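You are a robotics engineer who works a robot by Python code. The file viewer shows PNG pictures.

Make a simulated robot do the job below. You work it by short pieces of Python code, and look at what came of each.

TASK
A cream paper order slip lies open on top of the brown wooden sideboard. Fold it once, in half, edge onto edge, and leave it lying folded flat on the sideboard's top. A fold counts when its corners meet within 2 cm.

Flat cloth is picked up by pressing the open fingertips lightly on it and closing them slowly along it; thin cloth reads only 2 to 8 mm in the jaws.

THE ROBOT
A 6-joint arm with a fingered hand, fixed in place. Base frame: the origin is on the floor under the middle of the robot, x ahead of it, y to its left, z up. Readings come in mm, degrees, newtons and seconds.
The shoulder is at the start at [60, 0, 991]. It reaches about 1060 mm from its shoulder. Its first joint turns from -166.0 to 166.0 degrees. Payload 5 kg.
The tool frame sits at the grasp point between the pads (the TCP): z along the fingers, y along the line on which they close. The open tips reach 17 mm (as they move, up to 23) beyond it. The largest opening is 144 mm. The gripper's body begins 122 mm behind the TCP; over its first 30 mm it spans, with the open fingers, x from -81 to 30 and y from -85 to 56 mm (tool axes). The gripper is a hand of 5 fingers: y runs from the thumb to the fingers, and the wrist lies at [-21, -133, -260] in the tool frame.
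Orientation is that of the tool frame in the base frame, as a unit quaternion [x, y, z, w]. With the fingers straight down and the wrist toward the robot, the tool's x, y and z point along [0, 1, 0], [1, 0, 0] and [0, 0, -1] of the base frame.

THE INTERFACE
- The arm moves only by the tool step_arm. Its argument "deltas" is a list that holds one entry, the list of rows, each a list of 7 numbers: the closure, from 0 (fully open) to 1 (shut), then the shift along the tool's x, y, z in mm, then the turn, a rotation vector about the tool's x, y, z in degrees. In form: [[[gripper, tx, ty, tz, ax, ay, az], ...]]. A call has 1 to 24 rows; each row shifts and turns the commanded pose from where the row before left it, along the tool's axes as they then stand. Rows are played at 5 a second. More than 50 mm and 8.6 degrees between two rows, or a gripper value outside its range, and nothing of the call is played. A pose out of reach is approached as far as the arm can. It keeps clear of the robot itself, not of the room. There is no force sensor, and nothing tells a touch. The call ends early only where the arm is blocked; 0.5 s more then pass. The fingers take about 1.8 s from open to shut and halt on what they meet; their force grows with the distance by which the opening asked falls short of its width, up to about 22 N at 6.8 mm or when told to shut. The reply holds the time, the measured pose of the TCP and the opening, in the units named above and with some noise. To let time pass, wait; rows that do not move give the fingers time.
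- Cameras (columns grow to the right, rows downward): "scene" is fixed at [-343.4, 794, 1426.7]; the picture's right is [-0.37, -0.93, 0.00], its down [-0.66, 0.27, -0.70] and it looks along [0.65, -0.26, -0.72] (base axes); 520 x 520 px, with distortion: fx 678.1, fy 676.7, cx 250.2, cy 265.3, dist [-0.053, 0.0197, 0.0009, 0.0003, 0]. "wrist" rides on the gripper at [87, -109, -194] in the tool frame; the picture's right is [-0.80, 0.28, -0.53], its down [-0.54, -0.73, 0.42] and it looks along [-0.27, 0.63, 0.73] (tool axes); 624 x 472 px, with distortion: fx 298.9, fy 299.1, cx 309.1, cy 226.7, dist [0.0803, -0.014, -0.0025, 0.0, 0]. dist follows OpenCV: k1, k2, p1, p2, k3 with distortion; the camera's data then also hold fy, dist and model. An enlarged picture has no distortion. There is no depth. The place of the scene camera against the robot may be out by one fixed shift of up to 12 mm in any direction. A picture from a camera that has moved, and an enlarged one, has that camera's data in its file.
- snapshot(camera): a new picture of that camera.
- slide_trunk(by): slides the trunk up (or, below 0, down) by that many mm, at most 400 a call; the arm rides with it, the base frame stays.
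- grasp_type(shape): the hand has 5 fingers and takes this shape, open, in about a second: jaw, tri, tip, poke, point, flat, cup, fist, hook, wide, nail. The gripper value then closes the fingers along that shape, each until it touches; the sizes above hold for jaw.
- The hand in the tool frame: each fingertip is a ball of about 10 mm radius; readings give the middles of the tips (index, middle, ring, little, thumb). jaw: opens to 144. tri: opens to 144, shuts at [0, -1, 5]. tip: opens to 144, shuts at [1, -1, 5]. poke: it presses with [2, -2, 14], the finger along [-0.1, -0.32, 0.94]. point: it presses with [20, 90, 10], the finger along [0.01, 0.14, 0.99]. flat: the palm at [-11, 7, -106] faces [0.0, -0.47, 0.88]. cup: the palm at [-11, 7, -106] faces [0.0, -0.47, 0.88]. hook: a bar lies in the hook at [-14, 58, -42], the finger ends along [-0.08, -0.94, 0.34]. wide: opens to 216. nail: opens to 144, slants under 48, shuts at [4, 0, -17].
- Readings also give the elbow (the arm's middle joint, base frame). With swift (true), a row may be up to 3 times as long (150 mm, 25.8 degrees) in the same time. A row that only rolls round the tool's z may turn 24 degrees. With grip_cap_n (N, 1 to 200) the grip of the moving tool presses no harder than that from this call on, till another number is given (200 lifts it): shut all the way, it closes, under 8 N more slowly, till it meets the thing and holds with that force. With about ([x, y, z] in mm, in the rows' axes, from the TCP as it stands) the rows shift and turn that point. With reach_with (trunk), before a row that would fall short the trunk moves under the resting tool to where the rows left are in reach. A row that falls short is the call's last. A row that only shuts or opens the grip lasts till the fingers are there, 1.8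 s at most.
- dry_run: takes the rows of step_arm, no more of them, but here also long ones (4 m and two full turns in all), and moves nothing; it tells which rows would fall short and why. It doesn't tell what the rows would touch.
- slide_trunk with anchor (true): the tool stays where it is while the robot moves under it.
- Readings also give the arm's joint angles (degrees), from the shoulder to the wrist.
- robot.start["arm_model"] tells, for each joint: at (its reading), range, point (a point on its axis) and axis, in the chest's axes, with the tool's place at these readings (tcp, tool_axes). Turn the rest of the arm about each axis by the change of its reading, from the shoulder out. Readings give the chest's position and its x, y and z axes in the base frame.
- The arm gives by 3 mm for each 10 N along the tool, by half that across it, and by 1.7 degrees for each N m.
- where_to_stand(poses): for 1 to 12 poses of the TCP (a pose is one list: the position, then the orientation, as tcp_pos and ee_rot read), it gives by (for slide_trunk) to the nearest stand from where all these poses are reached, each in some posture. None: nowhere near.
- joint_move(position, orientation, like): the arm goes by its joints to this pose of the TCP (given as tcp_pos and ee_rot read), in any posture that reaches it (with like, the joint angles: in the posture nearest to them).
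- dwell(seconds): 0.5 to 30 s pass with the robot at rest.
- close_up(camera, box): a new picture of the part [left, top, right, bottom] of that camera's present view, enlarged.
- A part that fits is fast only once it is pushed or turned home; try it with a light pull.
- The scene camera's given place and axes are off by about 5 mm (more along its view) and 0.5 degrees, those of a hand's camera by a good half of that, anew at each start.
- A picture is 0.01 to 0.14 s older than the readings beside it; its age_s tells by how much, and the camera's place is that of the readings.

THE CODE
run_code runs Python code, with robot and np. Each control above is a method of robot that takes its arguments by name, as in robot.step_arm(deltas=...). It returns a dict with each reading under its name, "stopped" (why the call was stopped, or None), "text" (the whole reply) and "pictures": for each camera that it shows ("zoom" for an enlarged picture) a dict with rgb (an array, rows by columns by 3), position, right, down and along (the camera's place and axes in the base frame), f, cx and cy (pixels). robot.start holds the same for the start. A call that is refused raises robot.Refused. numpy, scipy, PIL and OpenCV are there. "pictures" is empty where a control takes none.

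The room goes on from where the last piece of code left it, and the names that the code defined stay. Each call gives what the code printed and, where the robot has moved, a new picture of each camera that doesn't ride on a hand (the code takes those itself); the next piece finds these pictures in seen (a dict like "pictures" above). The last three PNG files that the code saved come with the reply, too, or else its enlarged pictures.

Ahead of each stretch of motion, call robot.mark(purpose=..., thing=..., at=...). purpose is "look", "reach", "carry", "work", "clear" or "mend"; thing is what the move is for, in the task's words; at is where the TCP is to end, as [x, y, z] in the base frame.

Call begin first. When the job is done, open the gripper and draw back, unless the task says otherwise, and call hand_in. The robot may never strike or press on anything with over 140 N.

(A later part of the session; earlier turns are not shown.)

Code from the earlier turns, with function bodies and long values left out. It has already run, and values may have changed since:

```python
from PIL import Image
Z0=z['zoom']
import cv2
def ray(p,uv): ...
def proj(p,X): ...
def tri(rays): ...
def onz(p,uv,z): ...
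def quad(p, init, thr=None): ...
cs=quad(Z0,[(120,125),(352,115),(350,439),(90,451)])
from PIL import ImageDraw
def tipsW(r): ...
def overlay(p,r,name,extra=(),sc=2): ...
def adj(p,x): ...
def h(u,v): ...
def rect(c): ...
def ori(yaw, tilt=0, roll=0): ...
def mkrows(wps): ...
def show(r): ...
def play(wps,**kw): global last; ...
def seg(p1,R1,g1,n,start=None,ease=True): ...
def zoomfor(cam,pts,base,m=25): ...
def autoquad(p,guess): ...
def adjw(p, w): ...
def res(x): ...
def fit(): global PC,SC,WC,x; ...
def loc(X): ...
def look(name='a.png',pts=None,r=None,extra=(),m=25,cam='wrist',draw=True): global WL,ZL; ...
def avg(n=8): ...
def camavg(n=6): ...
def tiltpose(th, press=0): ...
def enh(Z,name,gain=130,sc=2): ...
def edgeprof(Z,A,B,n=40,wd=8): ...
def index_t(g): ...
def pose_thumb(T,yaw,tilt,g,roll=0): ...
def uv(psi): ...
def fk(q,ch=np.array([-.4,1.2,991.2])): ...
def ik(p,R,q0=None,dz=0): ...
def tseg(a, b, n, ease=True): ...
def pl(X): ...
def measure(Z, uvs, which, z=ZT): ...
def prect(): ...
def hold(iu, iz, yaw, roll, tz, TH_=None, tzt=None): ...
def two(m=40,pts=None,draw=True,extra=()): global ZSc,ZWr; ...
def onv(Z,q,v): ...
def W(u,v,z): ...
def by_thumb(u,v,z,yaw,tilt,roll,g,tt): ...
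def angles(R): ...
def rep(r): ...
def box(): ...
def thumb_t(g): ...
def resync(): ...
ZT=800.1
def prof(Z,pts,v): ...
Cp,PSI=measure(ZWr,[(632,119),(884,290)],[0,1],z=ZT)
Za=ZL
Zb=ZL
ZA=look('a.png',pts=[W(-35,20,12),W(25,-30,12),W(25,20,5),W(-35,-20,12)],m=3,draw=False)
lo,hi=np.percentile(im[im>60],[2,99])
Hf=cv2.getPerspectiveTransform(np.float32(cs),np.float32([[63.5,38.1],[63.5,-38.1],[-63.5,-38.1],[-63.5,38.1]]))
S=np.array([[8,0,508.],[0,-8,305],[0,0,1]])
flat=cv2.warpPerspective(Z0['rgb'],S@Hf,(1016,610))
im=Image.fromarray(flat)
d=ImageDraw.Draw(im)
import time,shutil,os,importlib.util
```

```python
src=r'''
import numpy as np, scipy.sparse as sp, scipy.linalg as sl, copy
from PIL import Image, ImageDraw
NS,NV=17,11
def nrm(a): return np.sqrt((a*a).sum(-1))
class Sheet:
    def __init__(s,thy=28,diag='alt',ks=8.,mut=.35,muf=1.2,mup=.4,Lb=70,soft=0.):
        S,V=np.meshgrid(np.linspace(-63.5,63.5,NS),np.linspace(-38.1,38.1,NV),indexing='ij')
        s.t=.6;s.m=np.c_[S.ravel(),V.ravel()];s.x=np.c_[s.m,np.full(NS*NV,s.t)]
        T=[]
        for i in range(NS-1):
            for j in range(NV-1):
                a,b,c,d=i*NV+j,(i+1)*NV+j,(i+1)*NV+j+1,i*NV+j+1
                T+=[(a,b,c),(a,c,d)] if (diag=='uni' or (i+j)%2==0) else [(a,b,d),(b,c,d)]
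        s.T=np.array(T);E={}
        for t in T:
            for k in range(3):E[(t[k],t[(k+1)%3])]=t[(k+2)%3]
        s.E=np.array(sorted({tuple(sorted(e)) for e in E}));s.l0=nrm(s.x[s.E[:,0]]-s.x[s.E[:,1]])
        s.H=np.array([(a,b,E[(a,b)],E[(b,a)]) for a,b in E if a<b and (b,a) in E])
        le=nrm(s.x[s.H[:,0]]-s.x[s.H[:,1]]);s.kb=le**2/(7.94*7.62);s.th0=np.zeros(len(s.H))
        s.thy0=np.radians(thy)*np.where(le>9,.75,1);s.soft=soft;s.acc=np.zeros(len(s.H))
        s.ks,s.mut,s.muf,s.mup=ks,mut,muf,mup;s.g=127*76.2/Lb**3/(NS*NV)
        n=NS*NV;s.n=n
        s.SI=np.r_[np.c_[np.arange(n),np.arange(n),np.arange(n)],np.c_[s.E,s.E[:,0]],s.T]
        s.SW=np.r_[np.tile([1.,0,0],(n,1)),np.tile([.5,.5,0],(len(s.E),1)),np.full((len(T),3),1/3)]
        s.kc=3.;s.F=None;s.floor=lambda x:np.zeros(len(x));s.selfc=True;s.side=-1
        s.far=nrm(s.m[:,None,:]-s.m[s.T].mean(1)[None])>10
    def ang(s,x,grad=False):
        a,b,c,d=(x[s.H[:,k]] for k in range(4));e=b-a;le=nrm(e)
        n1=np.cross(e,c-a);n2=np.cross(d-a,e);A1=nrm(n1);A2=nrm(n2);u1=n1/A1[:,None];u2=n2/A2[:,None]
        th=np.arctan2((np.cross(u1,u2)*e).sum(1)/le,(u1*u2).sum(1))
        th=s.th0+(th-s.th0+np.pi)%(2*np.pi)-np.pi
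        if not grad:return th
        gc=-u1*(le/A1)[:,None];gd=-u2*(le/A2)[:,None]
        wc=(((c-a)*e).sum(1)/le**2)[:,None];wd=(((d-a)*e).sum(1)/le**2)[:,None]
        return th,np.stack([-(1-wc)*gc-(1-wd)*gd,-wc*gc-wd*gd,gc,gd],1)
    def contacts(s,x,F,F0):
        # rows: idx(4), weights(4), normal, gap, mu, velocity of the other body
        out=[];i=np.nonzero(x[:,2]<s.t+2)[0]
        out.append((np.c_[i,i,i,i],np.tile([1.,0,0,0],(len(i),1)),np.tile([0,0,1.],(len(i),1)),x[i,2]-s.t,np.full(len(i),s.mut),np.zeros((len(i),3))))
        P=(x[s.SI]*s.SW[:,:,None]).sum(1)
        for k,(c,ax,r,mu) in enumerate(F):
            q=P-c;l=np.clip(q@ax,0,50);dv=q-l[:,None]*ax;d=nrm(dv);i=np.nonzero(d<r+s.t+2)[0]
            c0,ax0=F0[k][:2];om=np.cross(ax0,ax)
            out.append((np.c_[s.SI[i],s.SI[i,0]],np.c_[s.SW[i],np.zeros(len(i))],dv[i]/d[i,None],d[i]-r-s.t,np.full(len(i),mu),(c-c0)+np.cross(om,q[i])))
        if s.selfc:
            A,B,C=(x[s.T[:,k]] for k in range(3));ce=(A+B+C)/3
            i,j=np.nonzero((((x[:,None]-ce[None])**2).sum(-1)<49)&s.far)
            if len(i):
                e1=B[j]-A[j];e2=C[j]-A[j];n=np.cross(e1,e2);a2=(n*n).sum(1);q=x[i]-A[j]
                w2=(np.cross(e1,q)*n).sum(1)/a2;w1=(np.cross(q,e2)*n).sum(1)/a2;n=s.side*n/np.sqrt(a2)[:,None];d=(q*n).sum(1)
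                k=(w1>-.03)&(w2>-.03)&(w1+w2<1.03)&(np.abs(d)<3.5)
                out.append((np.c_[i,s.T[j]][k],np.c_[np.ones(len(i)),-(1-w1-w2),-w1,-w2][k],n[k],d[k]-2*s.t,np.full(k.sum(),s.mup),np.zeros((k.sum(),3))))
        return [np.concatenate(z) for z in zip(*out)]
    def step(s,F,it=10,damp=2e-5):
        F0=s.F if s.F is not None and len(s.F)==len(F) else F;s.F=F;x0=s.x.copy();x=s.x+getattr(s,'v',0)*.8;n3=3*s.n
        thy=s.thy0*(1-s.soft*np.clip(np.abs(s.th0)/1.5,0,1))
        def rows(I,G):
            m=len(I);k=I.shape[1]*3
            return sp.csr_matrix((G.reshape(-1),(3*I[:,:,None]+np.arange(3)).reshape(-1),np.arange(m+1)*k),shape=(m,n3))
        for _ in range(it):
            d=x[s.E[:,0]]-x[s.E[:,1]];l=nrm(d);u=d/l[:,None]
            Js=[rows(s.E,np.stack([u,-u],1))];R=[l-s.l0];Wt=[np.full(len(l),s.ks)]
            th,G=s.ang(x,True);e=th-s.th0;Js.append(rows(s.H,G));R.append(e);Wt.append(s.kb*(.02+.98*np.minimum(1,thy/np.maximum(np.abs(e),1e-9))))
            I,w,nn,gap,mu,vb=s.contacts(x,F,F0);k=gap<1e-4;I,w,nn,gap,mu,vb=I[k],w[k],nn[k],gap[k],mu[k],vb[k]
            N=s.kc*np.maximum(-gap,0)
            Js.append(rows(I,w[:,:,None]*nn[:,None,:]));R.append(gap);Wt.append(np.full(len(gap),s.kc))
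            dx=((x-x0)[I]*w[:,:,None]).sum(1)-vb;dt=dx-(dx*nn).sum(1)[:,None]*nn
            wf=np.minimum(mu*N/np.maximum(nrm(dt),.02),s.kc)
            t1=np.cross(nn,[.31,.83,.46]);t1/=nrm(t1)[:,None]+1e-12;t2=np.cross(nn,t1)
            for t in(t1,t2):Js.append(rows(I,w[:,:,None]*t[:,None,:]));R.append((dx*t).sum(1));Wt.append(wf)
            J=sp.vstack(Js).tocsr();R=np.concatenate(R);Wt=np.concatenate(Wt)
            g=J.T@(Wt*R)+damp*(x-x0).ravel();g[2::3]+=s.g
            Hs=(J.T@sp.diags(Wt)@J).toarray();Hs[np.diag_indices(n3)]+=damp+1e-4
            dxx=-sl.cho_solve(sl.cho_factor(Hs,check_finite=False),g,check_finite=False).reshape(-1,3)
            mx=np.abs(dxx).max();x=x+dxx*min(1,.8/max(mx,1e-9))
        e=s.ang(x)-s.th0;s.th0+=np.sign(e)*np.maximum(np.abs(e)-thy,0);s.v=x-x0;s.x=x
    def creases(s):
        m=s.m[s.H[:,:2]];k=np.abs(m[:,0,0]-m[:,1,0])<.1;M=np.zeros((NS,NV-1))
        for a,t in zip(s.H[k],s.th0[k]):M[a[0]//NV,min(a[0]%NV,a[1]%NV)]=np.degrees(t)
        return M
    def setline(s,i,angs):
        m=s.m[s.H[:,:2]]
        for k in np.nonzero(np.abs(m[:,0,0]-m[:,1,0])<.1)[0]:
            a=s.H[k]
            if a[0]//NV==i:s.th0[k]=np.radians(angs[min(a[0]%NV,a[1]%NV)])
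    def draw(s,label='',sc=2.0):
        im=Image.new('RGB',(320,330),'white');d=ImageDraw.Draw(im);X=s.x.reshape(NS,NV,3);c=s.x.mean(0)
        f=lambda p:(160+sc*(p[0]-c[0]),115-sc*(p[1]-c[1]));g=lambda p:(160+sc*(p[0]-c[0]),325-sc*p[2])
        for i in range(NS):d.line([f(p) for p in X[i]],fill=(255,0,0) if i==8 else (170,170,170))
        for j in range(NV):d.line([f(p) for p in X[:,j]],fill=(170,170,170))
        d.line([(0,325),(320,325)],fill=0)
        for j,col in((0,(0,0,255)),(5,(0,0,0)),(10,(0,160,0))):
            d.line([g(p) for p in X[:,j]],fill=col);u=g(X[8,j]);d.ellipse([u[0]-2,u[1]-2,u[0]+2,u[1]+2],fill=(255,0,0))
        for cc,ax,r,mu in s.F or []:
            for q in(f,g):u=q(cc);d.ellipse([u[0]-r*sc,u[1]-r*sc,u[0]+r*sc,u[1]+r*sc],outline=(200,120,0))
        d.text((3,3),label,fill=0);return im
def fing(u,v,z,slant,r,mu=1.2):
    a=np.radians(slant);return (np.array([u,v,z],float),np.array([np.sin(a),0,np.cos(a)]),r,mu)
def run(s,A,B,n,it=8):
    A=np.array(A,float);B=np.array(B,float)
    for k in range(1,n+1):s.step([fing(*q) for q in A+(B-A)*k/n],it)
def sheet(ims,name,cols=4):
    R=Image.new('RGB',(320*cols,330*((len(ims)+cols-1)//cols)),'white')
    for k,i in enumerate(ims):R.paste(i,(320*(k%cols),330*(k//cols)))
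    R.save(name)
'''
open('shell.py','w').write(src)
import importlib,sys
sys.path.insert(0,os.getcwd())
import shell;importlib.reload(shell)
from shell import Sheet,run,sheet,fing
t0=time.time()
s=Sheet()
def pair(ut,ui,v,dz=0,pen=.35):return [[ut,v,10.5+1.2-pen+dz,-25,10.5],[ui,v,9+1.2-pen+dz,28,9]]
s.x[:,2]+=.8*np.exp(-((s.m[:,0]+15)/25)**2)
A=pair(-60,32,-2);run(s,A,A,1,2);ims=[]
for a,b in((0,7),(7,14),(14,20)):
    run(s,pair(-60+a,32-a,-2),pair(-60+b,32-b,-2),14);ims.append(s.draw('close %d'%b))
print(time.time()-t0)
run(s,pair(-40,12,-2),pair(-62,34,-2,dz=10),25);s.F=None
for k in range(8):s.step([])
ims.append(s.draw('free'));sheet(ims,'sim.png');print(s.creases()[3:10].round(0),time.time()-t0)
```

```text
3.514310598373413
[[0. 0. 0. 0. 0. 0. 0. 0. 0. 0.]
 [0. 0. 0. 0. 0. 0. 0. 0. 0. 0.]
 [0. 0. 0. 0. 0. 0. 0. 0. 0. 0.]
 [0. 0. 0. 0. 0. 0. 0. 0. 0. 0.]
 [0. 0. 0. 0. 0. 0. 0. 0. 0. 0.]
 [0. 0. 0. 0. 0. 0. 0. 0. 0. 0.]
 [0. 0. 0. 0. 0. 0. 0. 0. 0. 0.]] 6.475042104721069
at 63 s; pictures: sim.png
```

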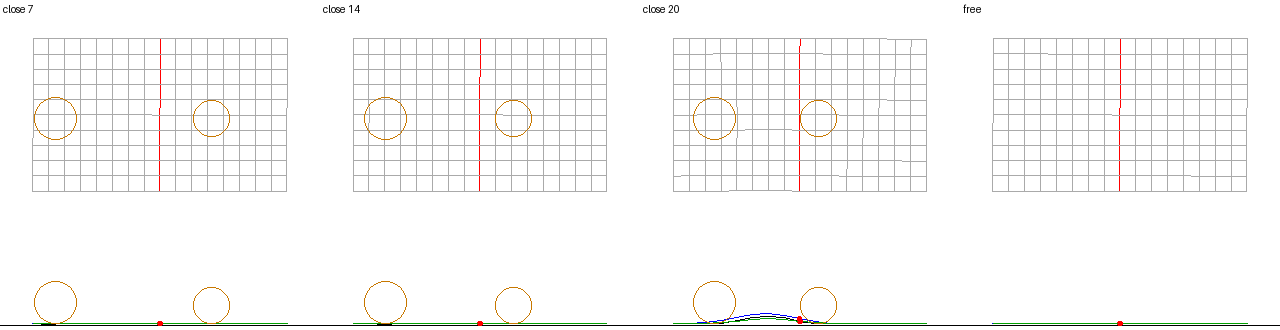

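```python
def pair(ut,ui,v,dz=0,pen=1.1):return [[ut,v,10.5+1.2-pen+dz,-25,10.5],[ui,v,9+1.2-pen+dz,28,9]]
ims=[];t0=time.time()
for kw in(dict(thy=28),dict(thy=28,diag='uni'),dict(thy=40)):
    s=Sheet(**kw);s.x[:,2]+=2.5*np.exp(-((s.m[:,0]+15)/22)**2)
    A=pair(-60,32,-2);s.F=[fing(*q) for q in A]
    for a,b in((0,7),(7,14),(14,20)):
        run(s,pair(-60+a,32-a,-2),pair(-60+b,32-b,-2),18);ims.append(s.draw('close %d'%b))
    run(s,pair(-40,12,-2),pair(-62,34,-2,dz=10),25);s.F=None
    for k in range(8):s.step([])
    ims.append(s.draw('free'));print(kw);print(s.creases()[4:9].round(0),time.time()-t0)
sheet(ims,'sim.png')
```

```text
{'thy': 28}
[[ 0.  0.  0.  0.  0.  0.  0.  0.  0.  0.]
 [ 0.  0.  0.  0.  0.  0.  0.  0.  0.  0.]
 [77. 77. 67. 67. 60. 60. 52. 52. 42. 42.]
 [ 0.  0.  0.  0.  0.  0.  0.  0.  0.  0.]
 [ 0.  0.  0.  0.  0.  0.  0.  0.  0.  0.]] 6.393224000930786
{'thy': 28, 'diag': 'uni'}
[[ 0.  0.  0.  0.  0.  0.  0.  0.  0.  0.]
 [ 0.  0.  0.  0.  0.  0.  0.  0.  0.  0.]
 [58. 56. 54. 52. 49. 46. 42. 39. 36. 34.]
 [ 0.  0.  0.  0.  0.  1.  3.  4.  4.  4.]
 [ 0.  0.  0.  0.  0.  0.  0.  0.  0.  0.]] 12.462347745895386
{'thy': 40}
[[ 0.  0.  0.  0.  0.  0.  0.  0.  0.  0.]
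 [ 0.  0.  0.  0.  0.  0.  0.  0.  0.  0.]
 [42. 42. 30. 30. 19. 19.  8.  8.  0.  0.]
 [ 0.  0.  0.  0.  0.  0.  0.  0.  0.  0.]
 [ 0.  0.  0.  0.  0.  0.  0.  0.  0.  0.]] 18.63032627105713
at 63 s; pictures: sim.png
```

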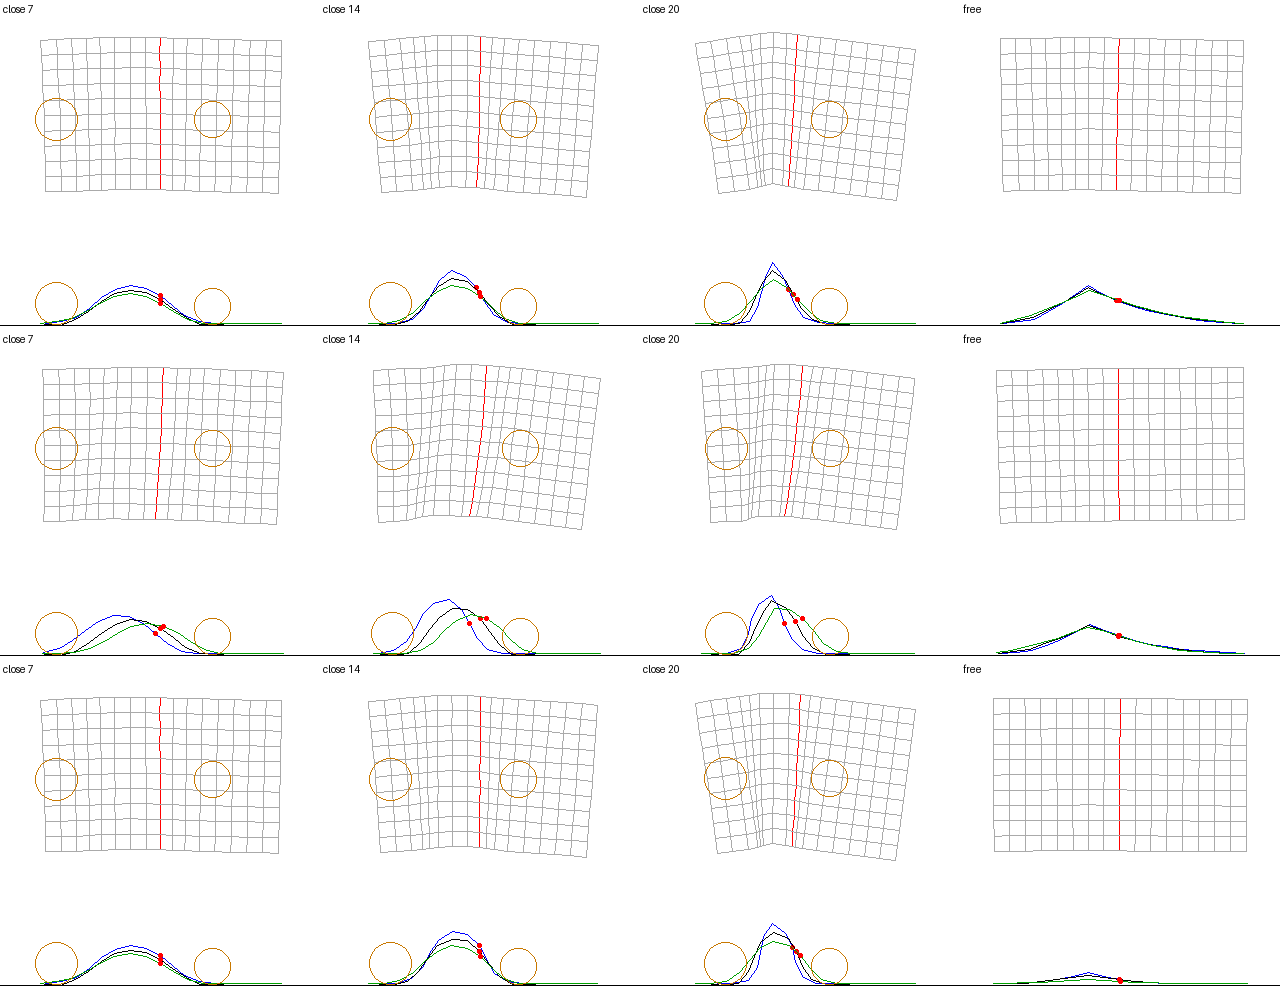

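```python
import copy,scipy.sparse as sps
from shell import NS,NV,nrm
def bil(sv):
    sv=np.atleast_2d(np.array(sv,float));a=np.clip((sv[:,0]+63.5)/127*(NS-1),0,NS-1-1e-6);b=np.clip((sv[:,1]+38.1)/76.2*(NV-1),0,NV-1-1e-6)
    i=a.astype(int);j=b.astype(int);a-=i;b-=j;M=np.zeros((len(sv),NS*NV));k=np.arange(len(sv))
    M[k,i*NV+j]=(1-a)*(1-b);M[k,(i+1)*NV+j]=a*(1-b);M[k,i*NV+j+1]=(1-a)*b;M[k,(i+1)*NV+j+1]=a*b;return M
def sft(obs,lines,X0,ground,soft=(5,6,7),it=40,wb=1.):
    # obs: (picture, uv, (s,v)); lines: (picture, uv, v): the point lies somewhere on that ruled line
    sh=Sheet();x=X0.copy();n3=x.size
    ms=sh.m[sh.H[:,:2],0];kb=sh.kb.copy()*wb
    for i in soft:kb[(np.abs(ms-(-63.5+i*7.9375))<.1).all(1)]*=.03
    for _ in range(it):
        J=[];R=[]
        d=x[sh.E[:,0]]-x[sh.E[:,1]];l=nrm(d);u=d/l[:,None];A=np.zeros((len(l),x.shape[0],3));k=np.arange(len(l));A[k,sh.E[:,0]]=u;A[k,sh.E[:,1]]=-u;J.append(4*A.reshape(len(l),-1));R.append(4*(l-sh.l0))
        th,G=sh.ang(x,True);sh.th0=th.copy();A=np.zeros((len(th),x.shape[0],3));k=np.arange(len(th))
        for q in range(4):A[k,sh.H[:,q]]=G[:,q]
        J.append(np.sqrt(kb)[:,None]*A.reshape(len(th),-1));R.append(np.sqrt(kb)*th);err=[]
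        def add(B,dirs,o,w):
            X=B@x
            for t in dirs:J.append(w*np.outer(B,t).reshape(1,-1));R.append([w*(X-o)@t]);err.append((X-o)@t)
        for Z,q,sv in obs:
            o,dd=ray(Z,h(*q));t1=np.cross(dd,[0,0,1]);t1/=np.linalg.norm(t1);add(bil([sv])[0],[t1,np.cross(dd,t1)],o,Z.get('w',1.))
        for Z,q,v in lines:
            o,dd=ray(Z,h(*q));ss=np.linspace(-63.5,63.5,128);B=bil(np.c_[ss,np.full(128,v)]);P=B@x;k=np.argmin(nrm(np.cross(P-o,dd)));tg=P[min(k+1,127)]-P[max(k-1,0)];t=np.cross(tg,dd);add(B[k],[t/np.linalg.norm(t)],o,Z.get('w',1.))
        for sv in ground:
            B=bil([sv])[0];J.append(.7*np.outer(B,[0,0,1]).reshape(1,-1));R.append([.7*((B@x)[2]-ZT)])
        for k in np.nonzero(x[:,2]<ZT-.5)[0]:
            a=np.zeros((1,n3));a[0,3*k+2]=1;J.append(a);R.append([x[k,2]-ZT+.5])
        J=np.vstack(J);R=np.concatenate(R);dx=-np.linalg.solve(J.T@J+2e-3*np.eye(n3),J.T@R).reshape(-1,3);x+=dx*min(1,3/np.abs(dx).max())
    print('rms',np.sqrt(np.mean(np.square(err))).round(2));sh.th0=sh.ang(x);sh.x=x;return sh
def drawmesh(Z,x,name):
    im=Image.fromarray((255*np.clip(Z['rgb']/160,0,1)**.7).astype(np.uint8));im=im.resize((im.width*2,im.height*2),Image.LANCZOS);d=ImageDraw.Draw(im)
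    P=np.array([(proj(Z,X)+.5)*2-.5 for X in x]).reshape(NS,NV,2)
    for i in(0,8,16):d.line([tuple(p) for p in P[i]],fill=(255,0,0))
    for j in(0,10):d.line([tuple(p) for p in P[:,j]],fill=(255,0,0))
    for v in LV:d.line([tuple((proj(Z,X)+.5)*2-.5) for X in bil(np.c_[np.linspace(-56,56,40),np.full(40,v)])@x],fill=(0,160,255))
    im.save(name)
LV=[9.1,-4.6,-18.3,-32.0]
Za['w']=1;ZA['w']=1;Zb['w']=.12
obs=[(Za,(644,40),(63.5,38.1)),(Za,(375,681),(-63.5,38.1)),(Za,(753,148),(56,LV[0])),(Za,(806,186),(56,LV[1])),(ZA,(1036,60),(56,LV[3])),
 (ZA,(247,503),(-28.8,29)),(ZA,(389,559),(-28.8,17)),(ZA,(456,418),(-17.8,17)),(ZA,(316,339),(-16.4,29)),(ZA,(461,401),(-16.4,17)),(ZA,(352,218),(-3.9,29)),(ZA,(478,294),(-3.9,17)),(ZA,(505,203),(6,17)),(ZA,(390,114),(7.6,29)),(ZA,(511,187),(7.6,17)),(ZA,(537,91),(18.5,17)),
 (ZA,(557,440),(-15.9,LV[0])),(ZA,(713,510),(-15.9,LV[1])),(ZA,(865,575),(-15.9,LV[2])),
 (Zb,(558,823),(-63.5,38.1)),(Zb,(991,471),(-63.5,-38.1)),(Zb,(919,456),(-56,LV[3])),(Zb,(844,518),(-56,LV[2])),(Zb,(247,178),(56,LV[0])),(Zb,(331,131),(56,LV[1]))]
lines=[(ZA,q,LV[0]) for q in[(650,2),(610,160),(578,290),(560,375),(505,541),(450,670),(392,797)]]+[(ZA,q,LV[1]) for q in[(792,2),(756,150),(727,300),(707,430),(660,597),(620,680),(595,743)]]+[(ZA,q,LV[2]) for q in[(922,5),(880,185),(860,330),(850,470),(825,650),(790,700)]]+[(ZA,q,LV[3]) for q in[(1010,180),(992,280),(985,400),(987,505)]]+[(Zb,q,-38.1) for q in[(780,202),(836,302),(900,372)]]
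sh=Sheet();X0=np.array([W(a,b,1+10*np.exp(-((a+16)/25)**2)) for a,b in sh.m])
fitS=sft(obs,lines,X0,[(63.5,38.1),(63.5,-38.1),(-63.5,38.1),(-63.5,-38.1)])
drawmesh(Za,fitS.x,'a.png')
L=np.array([pl(X) for X in fitS.x]).reshape(NS,NV,3)
for j in(0,3,5,7,10):print(j,(L[:,j,2]-1.1).round(0))
print(fitS.creases()[3:11].round(0));print(L[[0,0,16,16,8,8],[0,10,0,10,0,10]])
```

```text
rms 0.71
0 [ 0.  3.  6. 10. 14. 19. 25. 19. 15. 12.  9.  6.  4.  2.  1.  1. -0.]
3 [-1.  2.  5.  8. 12. 17. 22. 17. 14. 11.  8.  6.  4.  2.  1.  0. -1.]
5 [-1.  2.  5.  8. 12. 15. 21. 16. 13. 10.  8.  6.  4.  3.  1.  0. -0.]
7 [-0.  2.  5.  8. 12. 15. 19. 15. 12. 10.  8.  6.  4.  3.  2.  1. -0.]
10 [ 0.  2.  5.  8. 10. 13. 16. 13. 11. 10.  8.  6.  4.  3.  2.  1.  0.]
[[ -5.  -4.  -4.  -3.  -3.  -2.  -2.  -1.  -1.  -0.]
 [ -6.  -6.  -7.  -7.  -3.  -3.   1.   1.   1.   1.]
 [-13. -11. -11. -12. -12. -10. -10.  -4.  -4.   0.]
 [ 97.  97.  91.  91.  82.  82.  65.  65.  42.  42.]
 [-21. -20. -20. -20. -20. -16. -16.  -9.  -9.  -3.]
 [ -1.  -1.  -2.  -2.  -2.  -2.  -3.  -3.  -2.  -2.]
 [ -1.  -1.  -1.  -1.  -1.  -1.  -1.  -0.  -0.   0.]
 [ -3.  -3.  -2.  -2.  -1.  -1.   1.   1.  -1.  -1.]]
[[-48.53 -44.85   1.12]
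 [-58.82  30.6    1.14]
 [ 63.92 -39.18   1.09]
 [ 63.68  37.03   1.1 ]
 [  3.03 -39.32  16.58]
 [  1.24  36.73  12.5 ]]
at 63 s; pictures: a.png
```

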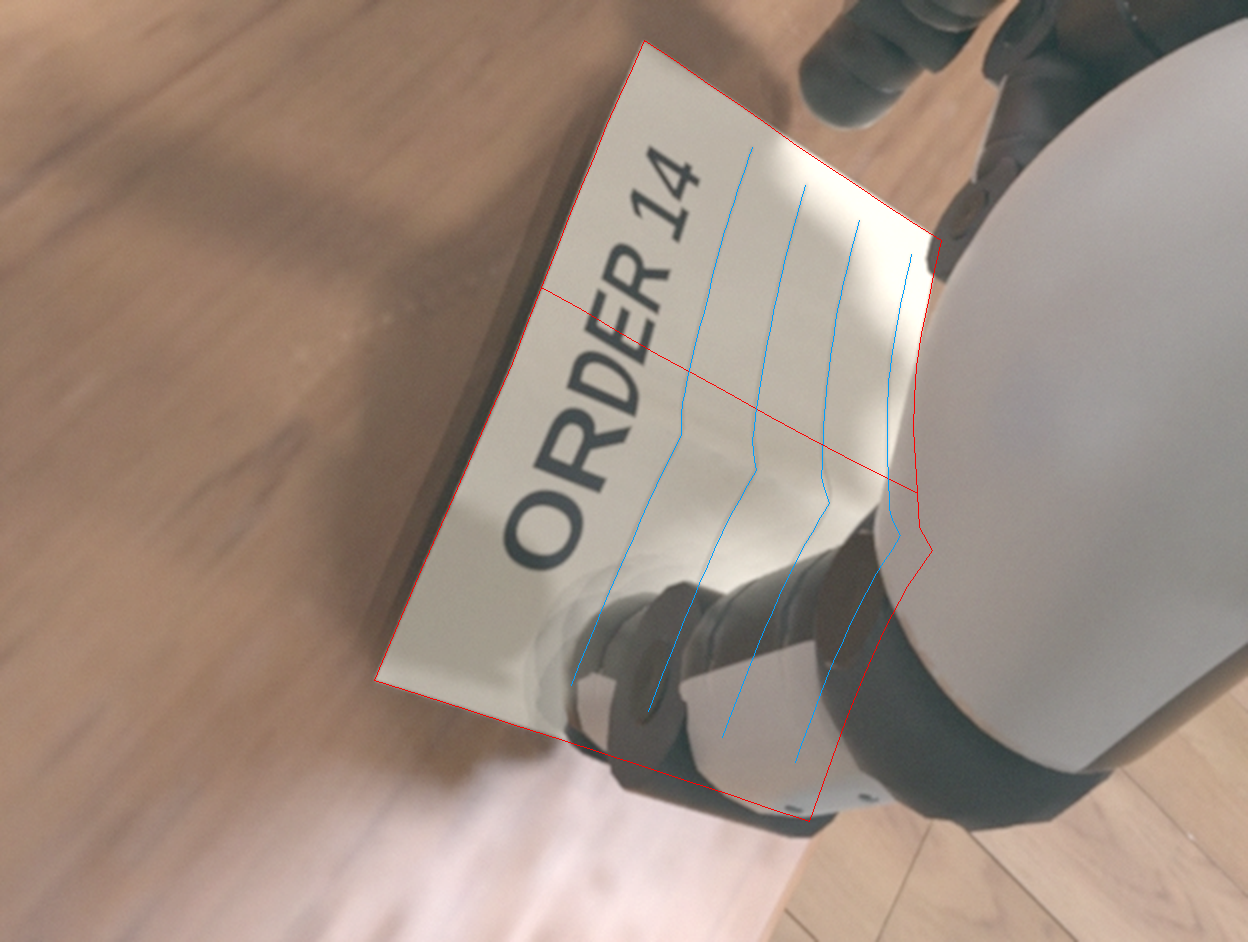

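```python
def now(**kw):
    s=Sheet(**kw);ms=s.m[s.H[:,:2],0];k=((ms>-24.5)&(ms<-7)).all(1)
    s.th0=np.where(k,fitS.th0,0);s.x=np.array([pl(X) for X in fitS.x])-[0,0,.5];s.x[:,0]-=s.x[8*NV+5,0]
    for _ in range(10):s.step([])
    return s
s=now(thy=40);print((s.x.reshape(NS,NV,3)[:,5,2]-.6).round(0))
for Lb in(45,55):print(Lb,(now(thy=40,Lb=Lb).x.reshape(NS,NV,3)[:,5,2]-.6).round(0))
def node(s,a,b):return (bil([(a,b)])@s.x)[0]
def trial(st,si,v,ims,lab,s=None,**kw):
    s=s or now(**kw);ut=node(s,st,v)[0];ui=node(s,si,v)[0]
    s.F=None;run(s,pair(ut,ui,v,dz=22),pair(ut,ui,v),22);ims.append(s.draw(lab+' down'))
    m=(ut+ui)/2;a=m-10.5-1.0;b=m+9+1.0
    run(s,pair(ut,ui,v),pair((ut+a)/2,(ui+b)/2,v),14);ims.append(s.draw('half'))
    run(s,pair((ut+a)/2,(ui+b)/2,v),pair(a,b,v),20);ims.append(s.draw('pinch'))
    run(s,pair(a,b,v),pair(a-25,b+25,v,dz=25),25);s.F=None
    for _ in range(10):s.step([])
    ims.append(s.draw('free'));print(lab,kw);print(s.creases()[4:13,[0,3,5,7,9]].round(0).T);return s
ims=[];t0=time.time()
trial(-31,31,0,ims,'-31,31',thy=40,Lb=55)
trial(-24,26,0,ims,'-24,26',thy=40,Lb=55)
trial(-24,36,0,ims,'-24,36',thy=40,Lb=55)
sheet(ims,'sim.png');print(time.time()-t0)
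```

```text
[-0.  3.  5.  8. 11. 15. 20. 14. 12.  9.  7.  5.  4.  3.  2.  1. -0.]
45 [-0.  0.  1.  2.  4.  6. 10.  5.  3.  1.  0.  0. -0. -0. -0. -0. -0.]
55 [-0.  1.  3.  5.  7.  9. 14.  8.  6.  4.  2.  1.  0.  0. -0. -0. -0.]
-31,31 {'thy': 40, 'Lb': 55}
[[   0.    5.   99. -175.   44.  133.  -29.    0.    0.]
 [   0.  -13.   91. -165.   44.  131.  -25.   -1.    0.]
 [   0.  -10.   82. -165.   49.  132.  -34.   -2.    0.]
 [   0.   -4.   65. -164.   44.  131.  -25.  -20.    0.]
 [   0.    0.   42. -164.   43.  131.  -21.  -28.    0.]]
-24,26 {'thy': 40, 'Lb': 55}
[[  0. -13.  97. -21.   0.   0.   0.   0.   0.]
 [  0. -12.  89. -45.  65.  -5.   0.   0.   0.]
 [  0. -10.  30. -16. 106. -12.   0.   0.   0.]
 [  0.  -4.  25.  -9. 114.   0.   0.   0.   0.]
 [  0.   0.  27.  -3. 111.   0.   0.   0.   0.]]
-24,36 {'thy': 40, 'Lb': 55}
[[  0. -13.  97. -37.   0.  52.   0.   0.   0.]
 [  0. -12.  89. -34.   0. 127.   0. -10.   0.]
 [  0. -10.  39. -34.   0. 132.   0. -18.   0.]
 [  0.  -4.  35. -34.   0. 130.   0. -21.   0.]
 [  0.   0.  16. -17.   0. 131.   0. -15.   0.]]
27.45423722267151
at 63 s; pictures: sim.png
```

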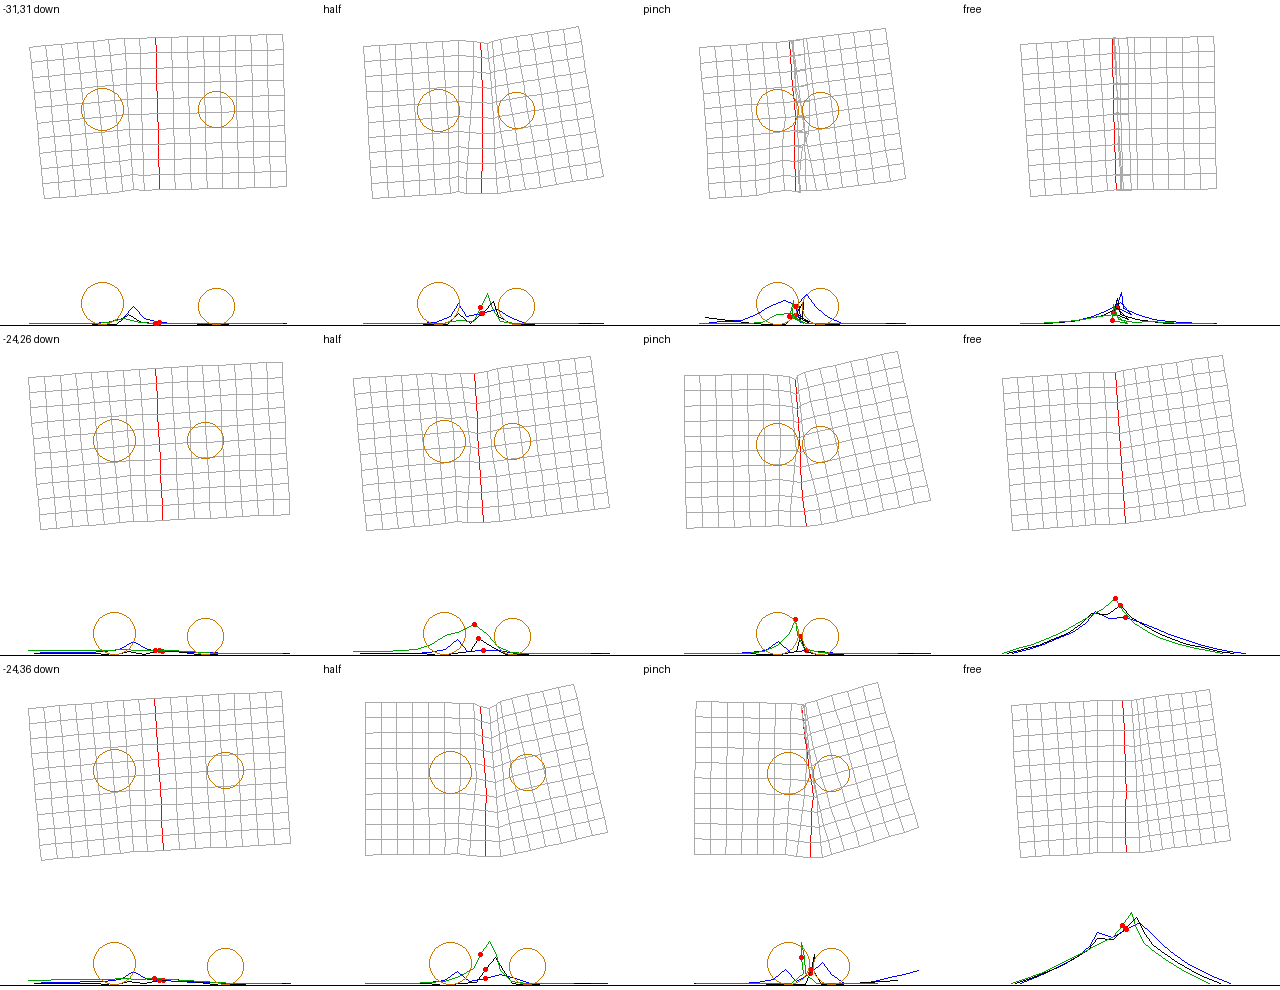

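```python
def settle(s,n=10):
    s.F=None
    for _ in range(n):s.step([])
def press(s,sv,pen=.9,r=10.5):
    X=node(s,*sv);f=lambda z:[[X[0],X[1],z,0,r]];top=X[2]+r+3;s.F=None
    run(s,f(top),f(r+1.2-pen),int(top-r)+4);run(s,f(r+1.2-pen),f(top),10);settle(s,6)
def pc(s,a=3,b=14):print(s.creases()[a:b,[0,3,5,7,9]].round(0).T)
def pinch(s,st,si,v,ims,lab,pen=1.1,rel=True,gap=2.):
    A=node(s,st,v);B=node(s,si,v)
    def pr(f,dz=0):
        m=(A+B)/2;d=(B-A)/np.linalg.norm((B-A)[:2]);a=A+(m-d*(10.5+gap/2)-A)*f;b=B+(m+d*(9+gap/2)-B)*f
        return [[a[0],a[1],11.7-pen+dz,-25,10.5],[b[0],b[1],10.2-pen+dz,28,9]]
    top=max(A[2],B[2])+4;s.F=None;run(s,pr(0,top),pr(0),int(top)+3)
    n=int((B[0]-A[0]-20)/2/1.0)
    run(s,pr(0),pr(.5),n//2+1);ims.append(s.draw(lab+' half'))
    run(s,pr(.5),pr(1),n//2+4);ims.append(s.draw('pinch'))
    if rel:
        run(s,pr(1),pr(-.1,25),n);settle(s);ims.append(s.draw('free'));print(lab);pc(s)
    return pr
ims=[];t0=time.time()
s=now(thy=40);ims.append(s.draw('now'));pinch(s,-54,54,0,ims,'wide from now')
s=now(thy=40)
for v in(-28,-5,18):press(s,(-15.9,v));pc(s,4,9)
SF=copy.deepcopy(s);ims.append(s.draw('pressed'));pinch(s,-52,52,0,ims,'wide after press')
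pinch(s,-28,28,0,ims,'narrow')
sheet(ims,'sim.png');print(time.time()-t0)
```

```text
wide from now
[[ -5.   0. -13.  97. -21.  71.   0.   0.   0.   0. -43.]
 [ -4.   0. -12.  91. -20.  71.   0.   0.   0.   0. -34.]
 [-10.   0. -10.  82. -16.  76.   0.   0.   0.   0. -27.]
 [-10.   0.  -4.  65.  -9.  78.   0.   0.   0.   0. -19.]
 [ -5.   0.   0.  42.  -3.  78.   0.   0.   0.   0. -10.]]
[[  0. -13.  36. -21.   0.]
 [  0. -12.  67. -20.   0.]
 [  0. -10.  82. -16.   0.]
 [  0.  -4.  65.  -9.   0.]
 [  0.   0.  42.  -3.   0.]]
[[  0. -13.  36. -21.   0.]
 [  0. -12.  59. -20.   0.]
 [  0. -10.  40. -16.   0.]
 [  0.  -4.  65.  -9.   0.]
 [  0.   0.  42.  -3.   0.]]
[[  0. -13.  36. -21.   0.]
 [  0. -12.  59. -20.   0.]
 [  0. -10.  40. -16.   0.]
 [  0.  -4.  37.  -9.   0.]
 [  0.   0.  42.  -3.   0.]]
wide after press
[[-19.   0. -13.  36. -21.  89.   0.   0.   0.   0. -32.]
 [-20.   0. -12.  59. -20.  90.   0.   0.   0.   0. -34.]
 [-19.   0. -10.  40. -16.  87.   0.   0.   0.   0. -34.]
 [-16.   0.  -4.  37.  -9.  87.   0.   0.   0.   0. -35.]
 [-12.   0.   0.  42.  -3.  88.   0.   0.   0.   0. -36.]]
narrow
[[-19.   0. -13.  23. -21. 127.   0. -35.   0.   0. -32.]
 [-20.   0. -12.  -5. -20. 131.   0. -28.   0.   0. -34.]
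 [-19.   0. -10. -24. -16. 133.   0. -18.   0.   0. -34.]
 [-16.   0.  -4. -24.  -9. 124.   0. -27.   0.   0. -35.]
 [-12.   0.   0. -30.  -3. 111.   0. -31.   0.   0. -36.]]
29.49732756614685
at 63 s; pictures: sim.png
```

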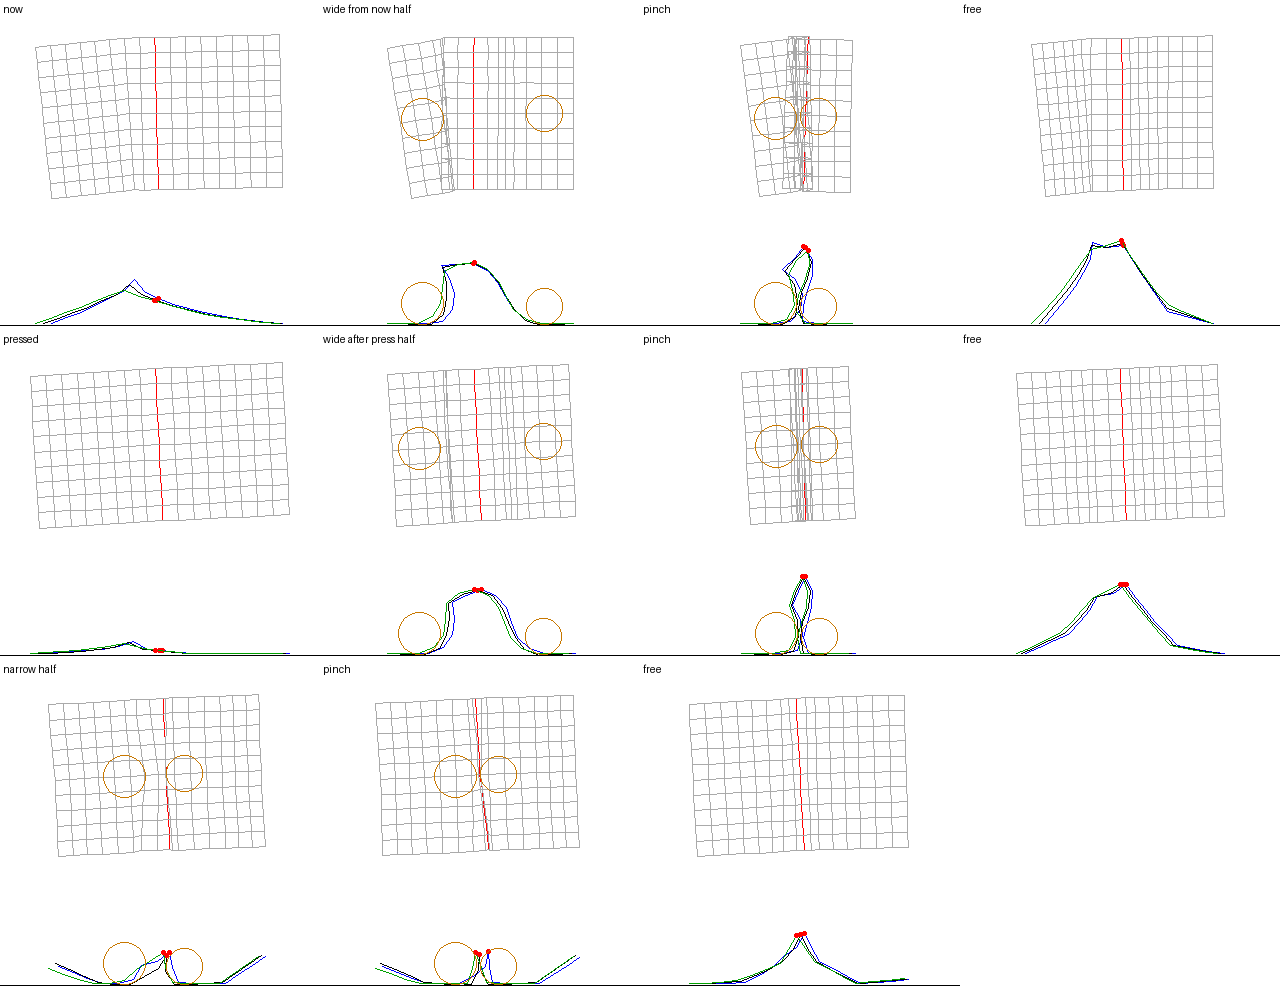

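```python
def wide(s,st,si,v,ims,lab,lift=14,f1=.5,gap=2.,pen=1.1,rel=True):
    A=node(s,st,v);B=node(s,si,v)
    def pr(f,dz=0):
        m=(A+B)/2;d=(B-A)/np.linalg.norm((B-A)[:2]);a=A+(m-d*(10.5+gap/2)-A)*f;b=B+(m+d*(9+gap/2)-B)*f
        return [[a[0],a[1],11.7-pen+dz,-25,10.5],[b[0],b[1],10.2-pen+dz,28,9]]
    top=max(A[2],B[2])+4;s.F=None;run(s,pr(0,top),pr(0),int(top)+3)
    n=int((B[0]-A[0]-20)/2/1.0)
    run(s,pr(0),pr(f1),int(n*f1)+1);ims.append(s.draw(lab+' half'))
    run(s,pr(f1),pr(f1+.1,lift),14);ims.append(s.draw('lift'))
    run(s,pr(f1+.1,lift),pr(1,lift+3),n//2+4);ims.append(s.draw('pinch'))
    if rel:
        run(s,pr(1,lift+3),pr(-.1,lift+10),n);settle(s);ims.append(s.draw('free'));print(lab);pc(s)
    return pr
ims=[];t0=time.time()
s=now(thy=40);wide(s,-54,54,0,ims,'now 0');SW=copy.deepcopy(s)
s=now(thy=40,soft=.6);wide(s,-54,54,0,ims,'now soft')
s=copy.deepcopy(SF);s.soft=.6;wide(s,-54,54,0,ims,'pressed soft')
s=now(thy=40);wide(s,-56,44,0,ims,'now -6')
sheet(ims,'sim.png');print(time.time()-t0)
```

```text
now 0
[[  0.   0. -13.  97. -21.  60.   0.   0.   0.   0.   0.]
 [  0.   0. -12.  91. -20.  64.   0.   0.   0.   0.   0.]
 [  0.   0. -10.  82. -16.  65.   0.   0.   0.   0.   0.]
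 [  0.   0.  -4.  65.  -9.  62.   0.   0.   0.   0.   0.]
 [  0.   0.   0.  42.  -3.  57.   0.   0.   0.   0.   0.]]
now soft
[[  0.   0. -13.  97. -21. 121.   0.   0.   0.   0.   0.]
 [  0.   0. -12.  91. -20. 122.   0.   0.   0.   0.   0.]
 [  0.   0. -10.  82. -16. 122.   0.   0.   0.   0.   0.]
 [  0.   0.  -4.  65.  -9. 117.   0.   0.   0.   0.   0.]
 [  0.   0.   0.  42.  -3. 112.   0.   0.   0.   0.   0.]]
pressed soft
[[  0.   0. -13.  36. -21. 120.   0.   0.   0.   0.   0.]
 [  0.   0. -12.  59. -20. 121.   2.   0.   0.   0.   0.]
 [  0.   0. -10.  40. -16. 121.   2.   0.   0.   0.   0.]
 [  0.   0.  -4.  37.  -9. 121.   0.   0.   0.   0.   0.]
 [  0.   0.   0.  42.  -3. 120.   0.   0.   0.   0.   0.]]
now -6
[[  0.   0. -13.  97. -21.  50.   0.   0.   0.   0.   0.]
 [  0.   0. -12.  91. -20.  49.   0.   0.   0.   0.   0.]
 [  0.   0. -10.  82. -16.  47.   0.   0.   0.   0.   0.]
 [  0.   0.  -4.  65.  -9.  35.   0.   0.   0.   0.   0.]
 [  0.   0.   0.  42.  -3.  25.   0.   0.   0.   0.   0.]]
43.64950704574585
at 63 s; pictures: sim.png
```

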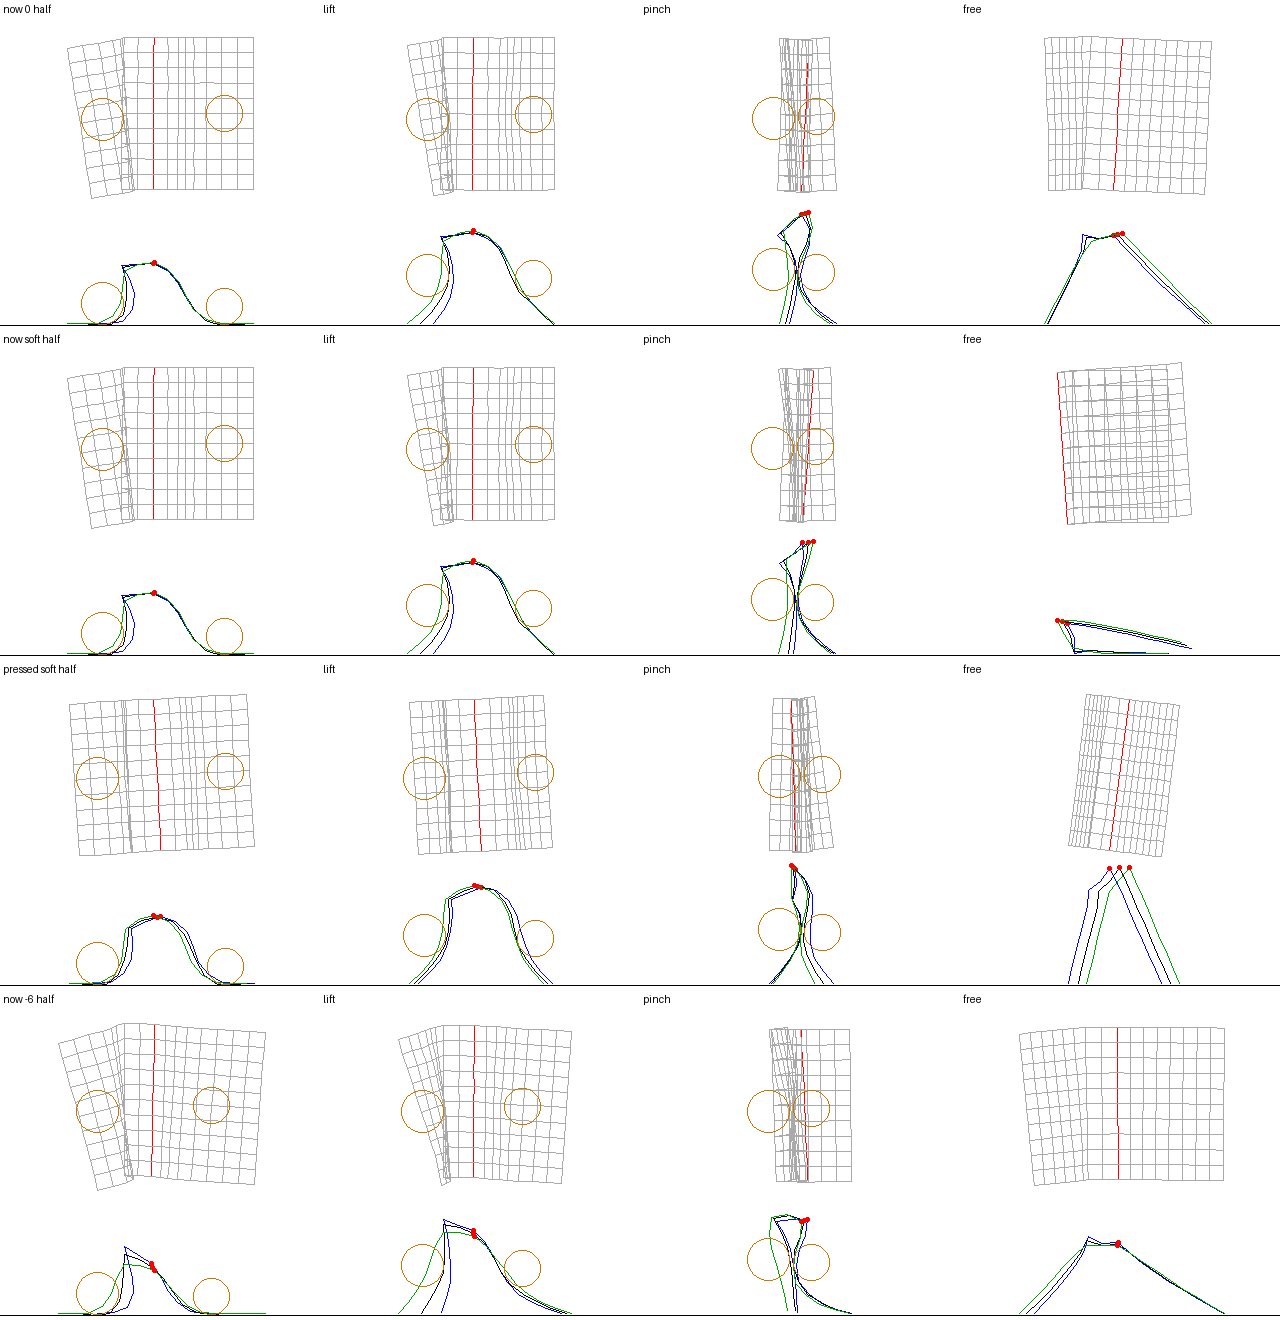

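```python
def normal(s,a,b):
    n=np.cross(node(s,a+2,b)-node(s,a-2,b),node(s,a,b+2)-node(s,a,b-2));return n/np.linalg.norm(n)
def airpinch(s,st,si,v,ims,lab,dz=0,du=0,gap=2.,rel=True):
    A=node(s,st,v);B=node(s,si,v);d=B-A;d/=np.linalg.norm(d);tl=np.degrees(np.arcsin(-d[2]))
    a0=A+normal(s,st,v)*11.2+[du,0,dz];b0=B+normal(s,si,v)*9.7+[du,0,dz];d=b0-a0;D=np.linalg.norm(d);d/=D;m=(a0+b0)/2;tl=np.degrees(np.arcsin(-d[2]))
    def pr(sp,up=0):
        a=m-d*sp/2;b=m+d*sp/2;return [[a[0],a[1],a[2]+up,-27+tl,10.5],[b[0],b[1],b[2]+up,33+tl,9]]
    s.F=None;run(s,pr(D+10),pr((D+21.5)/2),16);ims.append(s.draw(lab+' half'));run(s,pr((D+21.5)/2),pr(19.5+gap),16);ims.append(s.draw('pinch tilt %d'%tl))
    if rel:
        run(s,pr(19.5+gap),pr(70),25);settle(s,14);ims.append(s.draw('free'));print(lab,round(tl));pc(s)
    return pr
ims=[];t0=time.time()
SP=copy.deepcopy(SF);wide(SP,-53,53,0,[],'pressed wide')
for nm,S0_ in(('now',SW),('pressed',SP)):
    for st,si in((-17,17),(-22,16),(-20,22)):
        s=copy.deepcopy(S0_);ims.append(s.draw(nm));airpinch(s,st,si,0,ims,'%s %d %d'%(nm,st,si))
sheet(ims,'sim.png',cols=8);print(time.time()-t0)
```

```text
pressed wide
[[  0.   0. -13.  36. -21.  61.   0.   0.   0.   0.   0.]
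 [  0.   0. -12.  59. -20.  65.   0.   0.   0.   0.   0.]
 [  0.   0. -10.  40. -16.  64.   0.   0.   0.   0.   0.]
 [  0.   0.  -4.  37.  -9.  63.   0.   0.   0.   0.   0.]
 [  0.   0.   0.  42.  -3.  61.   0.   0.   0.   0.   0.]]
now -17 17 11
[[  0.   0. -13.  97. -21.  89.   0.   0.   0.   0.   0.]
 [  0.   0. -12.  91. -20. 106.   0.   0.   0.   0.   0.]
 [  0.   0. -10.  82. -16. 131.   0.   0.   0.   0.   0.]
 [  0.   0.  -4.  65.  -9. 101.   0.   0.   0.   0.   0.]
 [  0.   0.   0.  42.  -3.  79.   0.   0.   0.   0.   0.]]
now -22 16 1
[[   0.    0.  -13.  105.  -44.  101.    0.    0.    0.    0.    0.]
 [   0.    0.  -12.  140. -140.  135.    0.    0.    0.    0.    0.]
 [   0.    0.  -10.  139. -102.  135.    0.    0.    0.    0.    0.]
 [   0.    0.   -4.   80.   -9.  111.    0.    0.    0.    0.    0.]
 [   0.    0.    0.   42.   -3.   62.    0.    0.    0.    0.    0.]]
now -20 22 8
[[  0.   0. -13.  97. -21.  71.   0.   0.   0.   0.   0.]
 [  0.   0. -12.  82.  62.  77.   0.   0.   0.   0.   0.]
 [  0.   0. -10.  29.  65.  85.   0.   0.   0.   0.   0.]
 [  0.   0.  -4.  65.  23.  76.   0.   0.   0.   0.   0.]
 [  0.   0.   0.  42.  -3.  68.   0.   0.   0.   0.   0.]]
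pressed -17 17 8
[[  0.   0. -13.  36. -21.  61.   0.   0.   0.   0.   0.]
 [  0.   0. -12.  59. -20.  65.   0.   0.   0.   0.   0.]
 [  0.   0. -10.  40. -16.  64.   0.   0.   0.   0.   0.]
 [  0.   0.  -4.  37.  -9.  63.   0.   0.   0.   0.   0.]
 [  0.   0.   0.  42.  -3.  61.   0.   0.   0.   0.   0.]]
pressed -22 16 0
[[  0.   0. -13.  36. -21.  61.   0.   0.   0.   0.   0.]
 [  0.   0. -12.  59. -20.  90.   0.   0.   0.   0.   0.]
 [  0.   0. -10.  40. -16. 120.   0.   0.   0.   0.   0.]
 [  0.   0.  -4.  37.  -9.  89.   0.   0.   0.   0.   0.]
 [  0.   0.   0.  42.  -3.  61.   0.   0.   0.   0.   0.]]
pressed -20 22 6
[[  0.   0. -13.  36. -21.  79.   0.   0.   0.   0.   0.]
 [  0.   0. -12.  59. -20. 107.   0.   0.   0.   0.   0.]
 [  0.   0. -10.  37. -16. 132.   0.   0.   0.   0.   0.]
 [  0.   0.  -4.  37.  -9. 101.   0.   0.   0.   0.   0.]
 [  0.   0.   0.  42.  -3.  77.   0.   0.   0.   0.   0.]]
45.11674880981445
at 63 s; pictures: none, as the robot has not moved
```

```python
def FF(t,i,v=0,tl=None):
    tl=np.degrees(np.arctan2(t[1]-i[1]-1,i[0]-t[0])) if tl is None else tl
    return [[t[0],v,t[1],-27+tl,10.5],[i[0],v,i[1],30+tl,9]]
def mism(s):
    X=s.x.reshape(NS,NV,3);return np.round([np.linalg.norm(X[0,0]-X[-1,0]),np.linalg.norm(X[0,-1]-X[-1,-1]),s.x[:,2].max()],1)
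def handover(s,st,si,ims,lab,zpin=12.2,tilt=35,adv=14):
    pr=wide(s,st,si,0,[],lab,rel=False);F=pr(1,17);u0=(F[0][0]+F[1][0])/2;v=F[0][1]
    def G(t,i):return FF((u0+t[0],t[1]),(u0+i[0],i[1]),v)
    def P(c,tl):
        a=np.radians(tl);d=np.array([np.cos(a),-np.sin(a)]);return G(np.array(c)-d*10.75,np.array(c)+d*10.75)
    run(s,F,P((0,36),0),8);ims.append(s.draw(lab+' up'))
    run(s,P((0,36),0),P((0,34),tilt/2),6);run(s,P((0,34),tilt/2),P((2,30),tilt),6);run(s,P((2,30),tilt),P((adv,18),tilt),16);ims.append(s.draw('laid'))
    a=G((adv-9,zpin),(adv+22,11));run(s,P((adv,18),tilt),a,16);ims.append(s.draw('pin'))
    b=G((adv-9,zpin),(adv+60,11));run(s,a,b,24);ims.append(s.draw('fallen'));print(lab,'fallen',mism(s))
    uf=s.x[8*NV+5,0]-u0
    c=G((adv-9,zpin),(adv+58,42));run(s,b,c,12);d=G((adv-9,zpin),(uf-14,42));run(s,c,d,10)
    e=G((adv-9,zpin),(uf-8,11.5));run(s,d,e,24);ims.append(s.draw('press'));print(mism(s))
    f=G((adv-9,45),(uf-8,45));run(s,e,f,16);settle(s);ims.append(s.draw('free'));print(mism(s));pc(s,1,16)
ims=[];t0=time.time()
s=copy.deepcopy(SF);handover(s,-50,50,ims,'pressed')
s=now(thy=40);handover(s,-50,50,ims,'now')
sheet(ims,'sim.png',cols=4);print(time.time()-t0)
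```

```text
pressed fallen [ 3.3  2.8 19.2]
[ 6.2  6.2 10.7]
[54.2 54.5 49.3]
[[  0.   0.   0.   0. -13.  36. -21.  96.   0.   0.   0.   0.   0.   0.
    0.]
 [  0.   0.  -5.   0. -12.  59. -20. 113.   0.   0.   0.   0.   0.   0.
    0.]
 [  0.   0.  -5.   0. -10.  40. -16. 131.   0.   0.   0.   0.   0.   0.
    0.]
 [  0.   0.   0.   0.  -4.  37.  -9. 109.   0.   0.   0.   0.   0.   0.
    0.]
 [  0.   0.   0.   0.   0.  42.  -3.  97.   0.   0.   0.   0.   0.   0.
    0.]]
now fallen [ 3.1  1.3 22.8]
[ 6.3  4.2 11.7]
[33.6 36.8 35.2]
[[  0.   0. -15.   0. -13.  97. -21. 104.   4.   0.   0.   0.   0.   0.
    0.]
 [  0.   0. -19.   0. -12.  66.  34.  96.   9.   0.   0.   0.   0.   0.
    0.]
 [  0.   0. -14.   0. -10.   8.  29.  98.   7.   0.   0.   0.   0.   0.
    0.]
 [  0.   0.  -3.   0.  -4.  59.  -9.  93.   0.   0.   0.   0.   0.   0.
    0.]
 [  0.   0.   0.   0.   0.  42.  -3.  94.   0.   0.   0.   0.   0.   0.
    0.]]
34.206382751464844
at 63 s; pictures: sim.png
```

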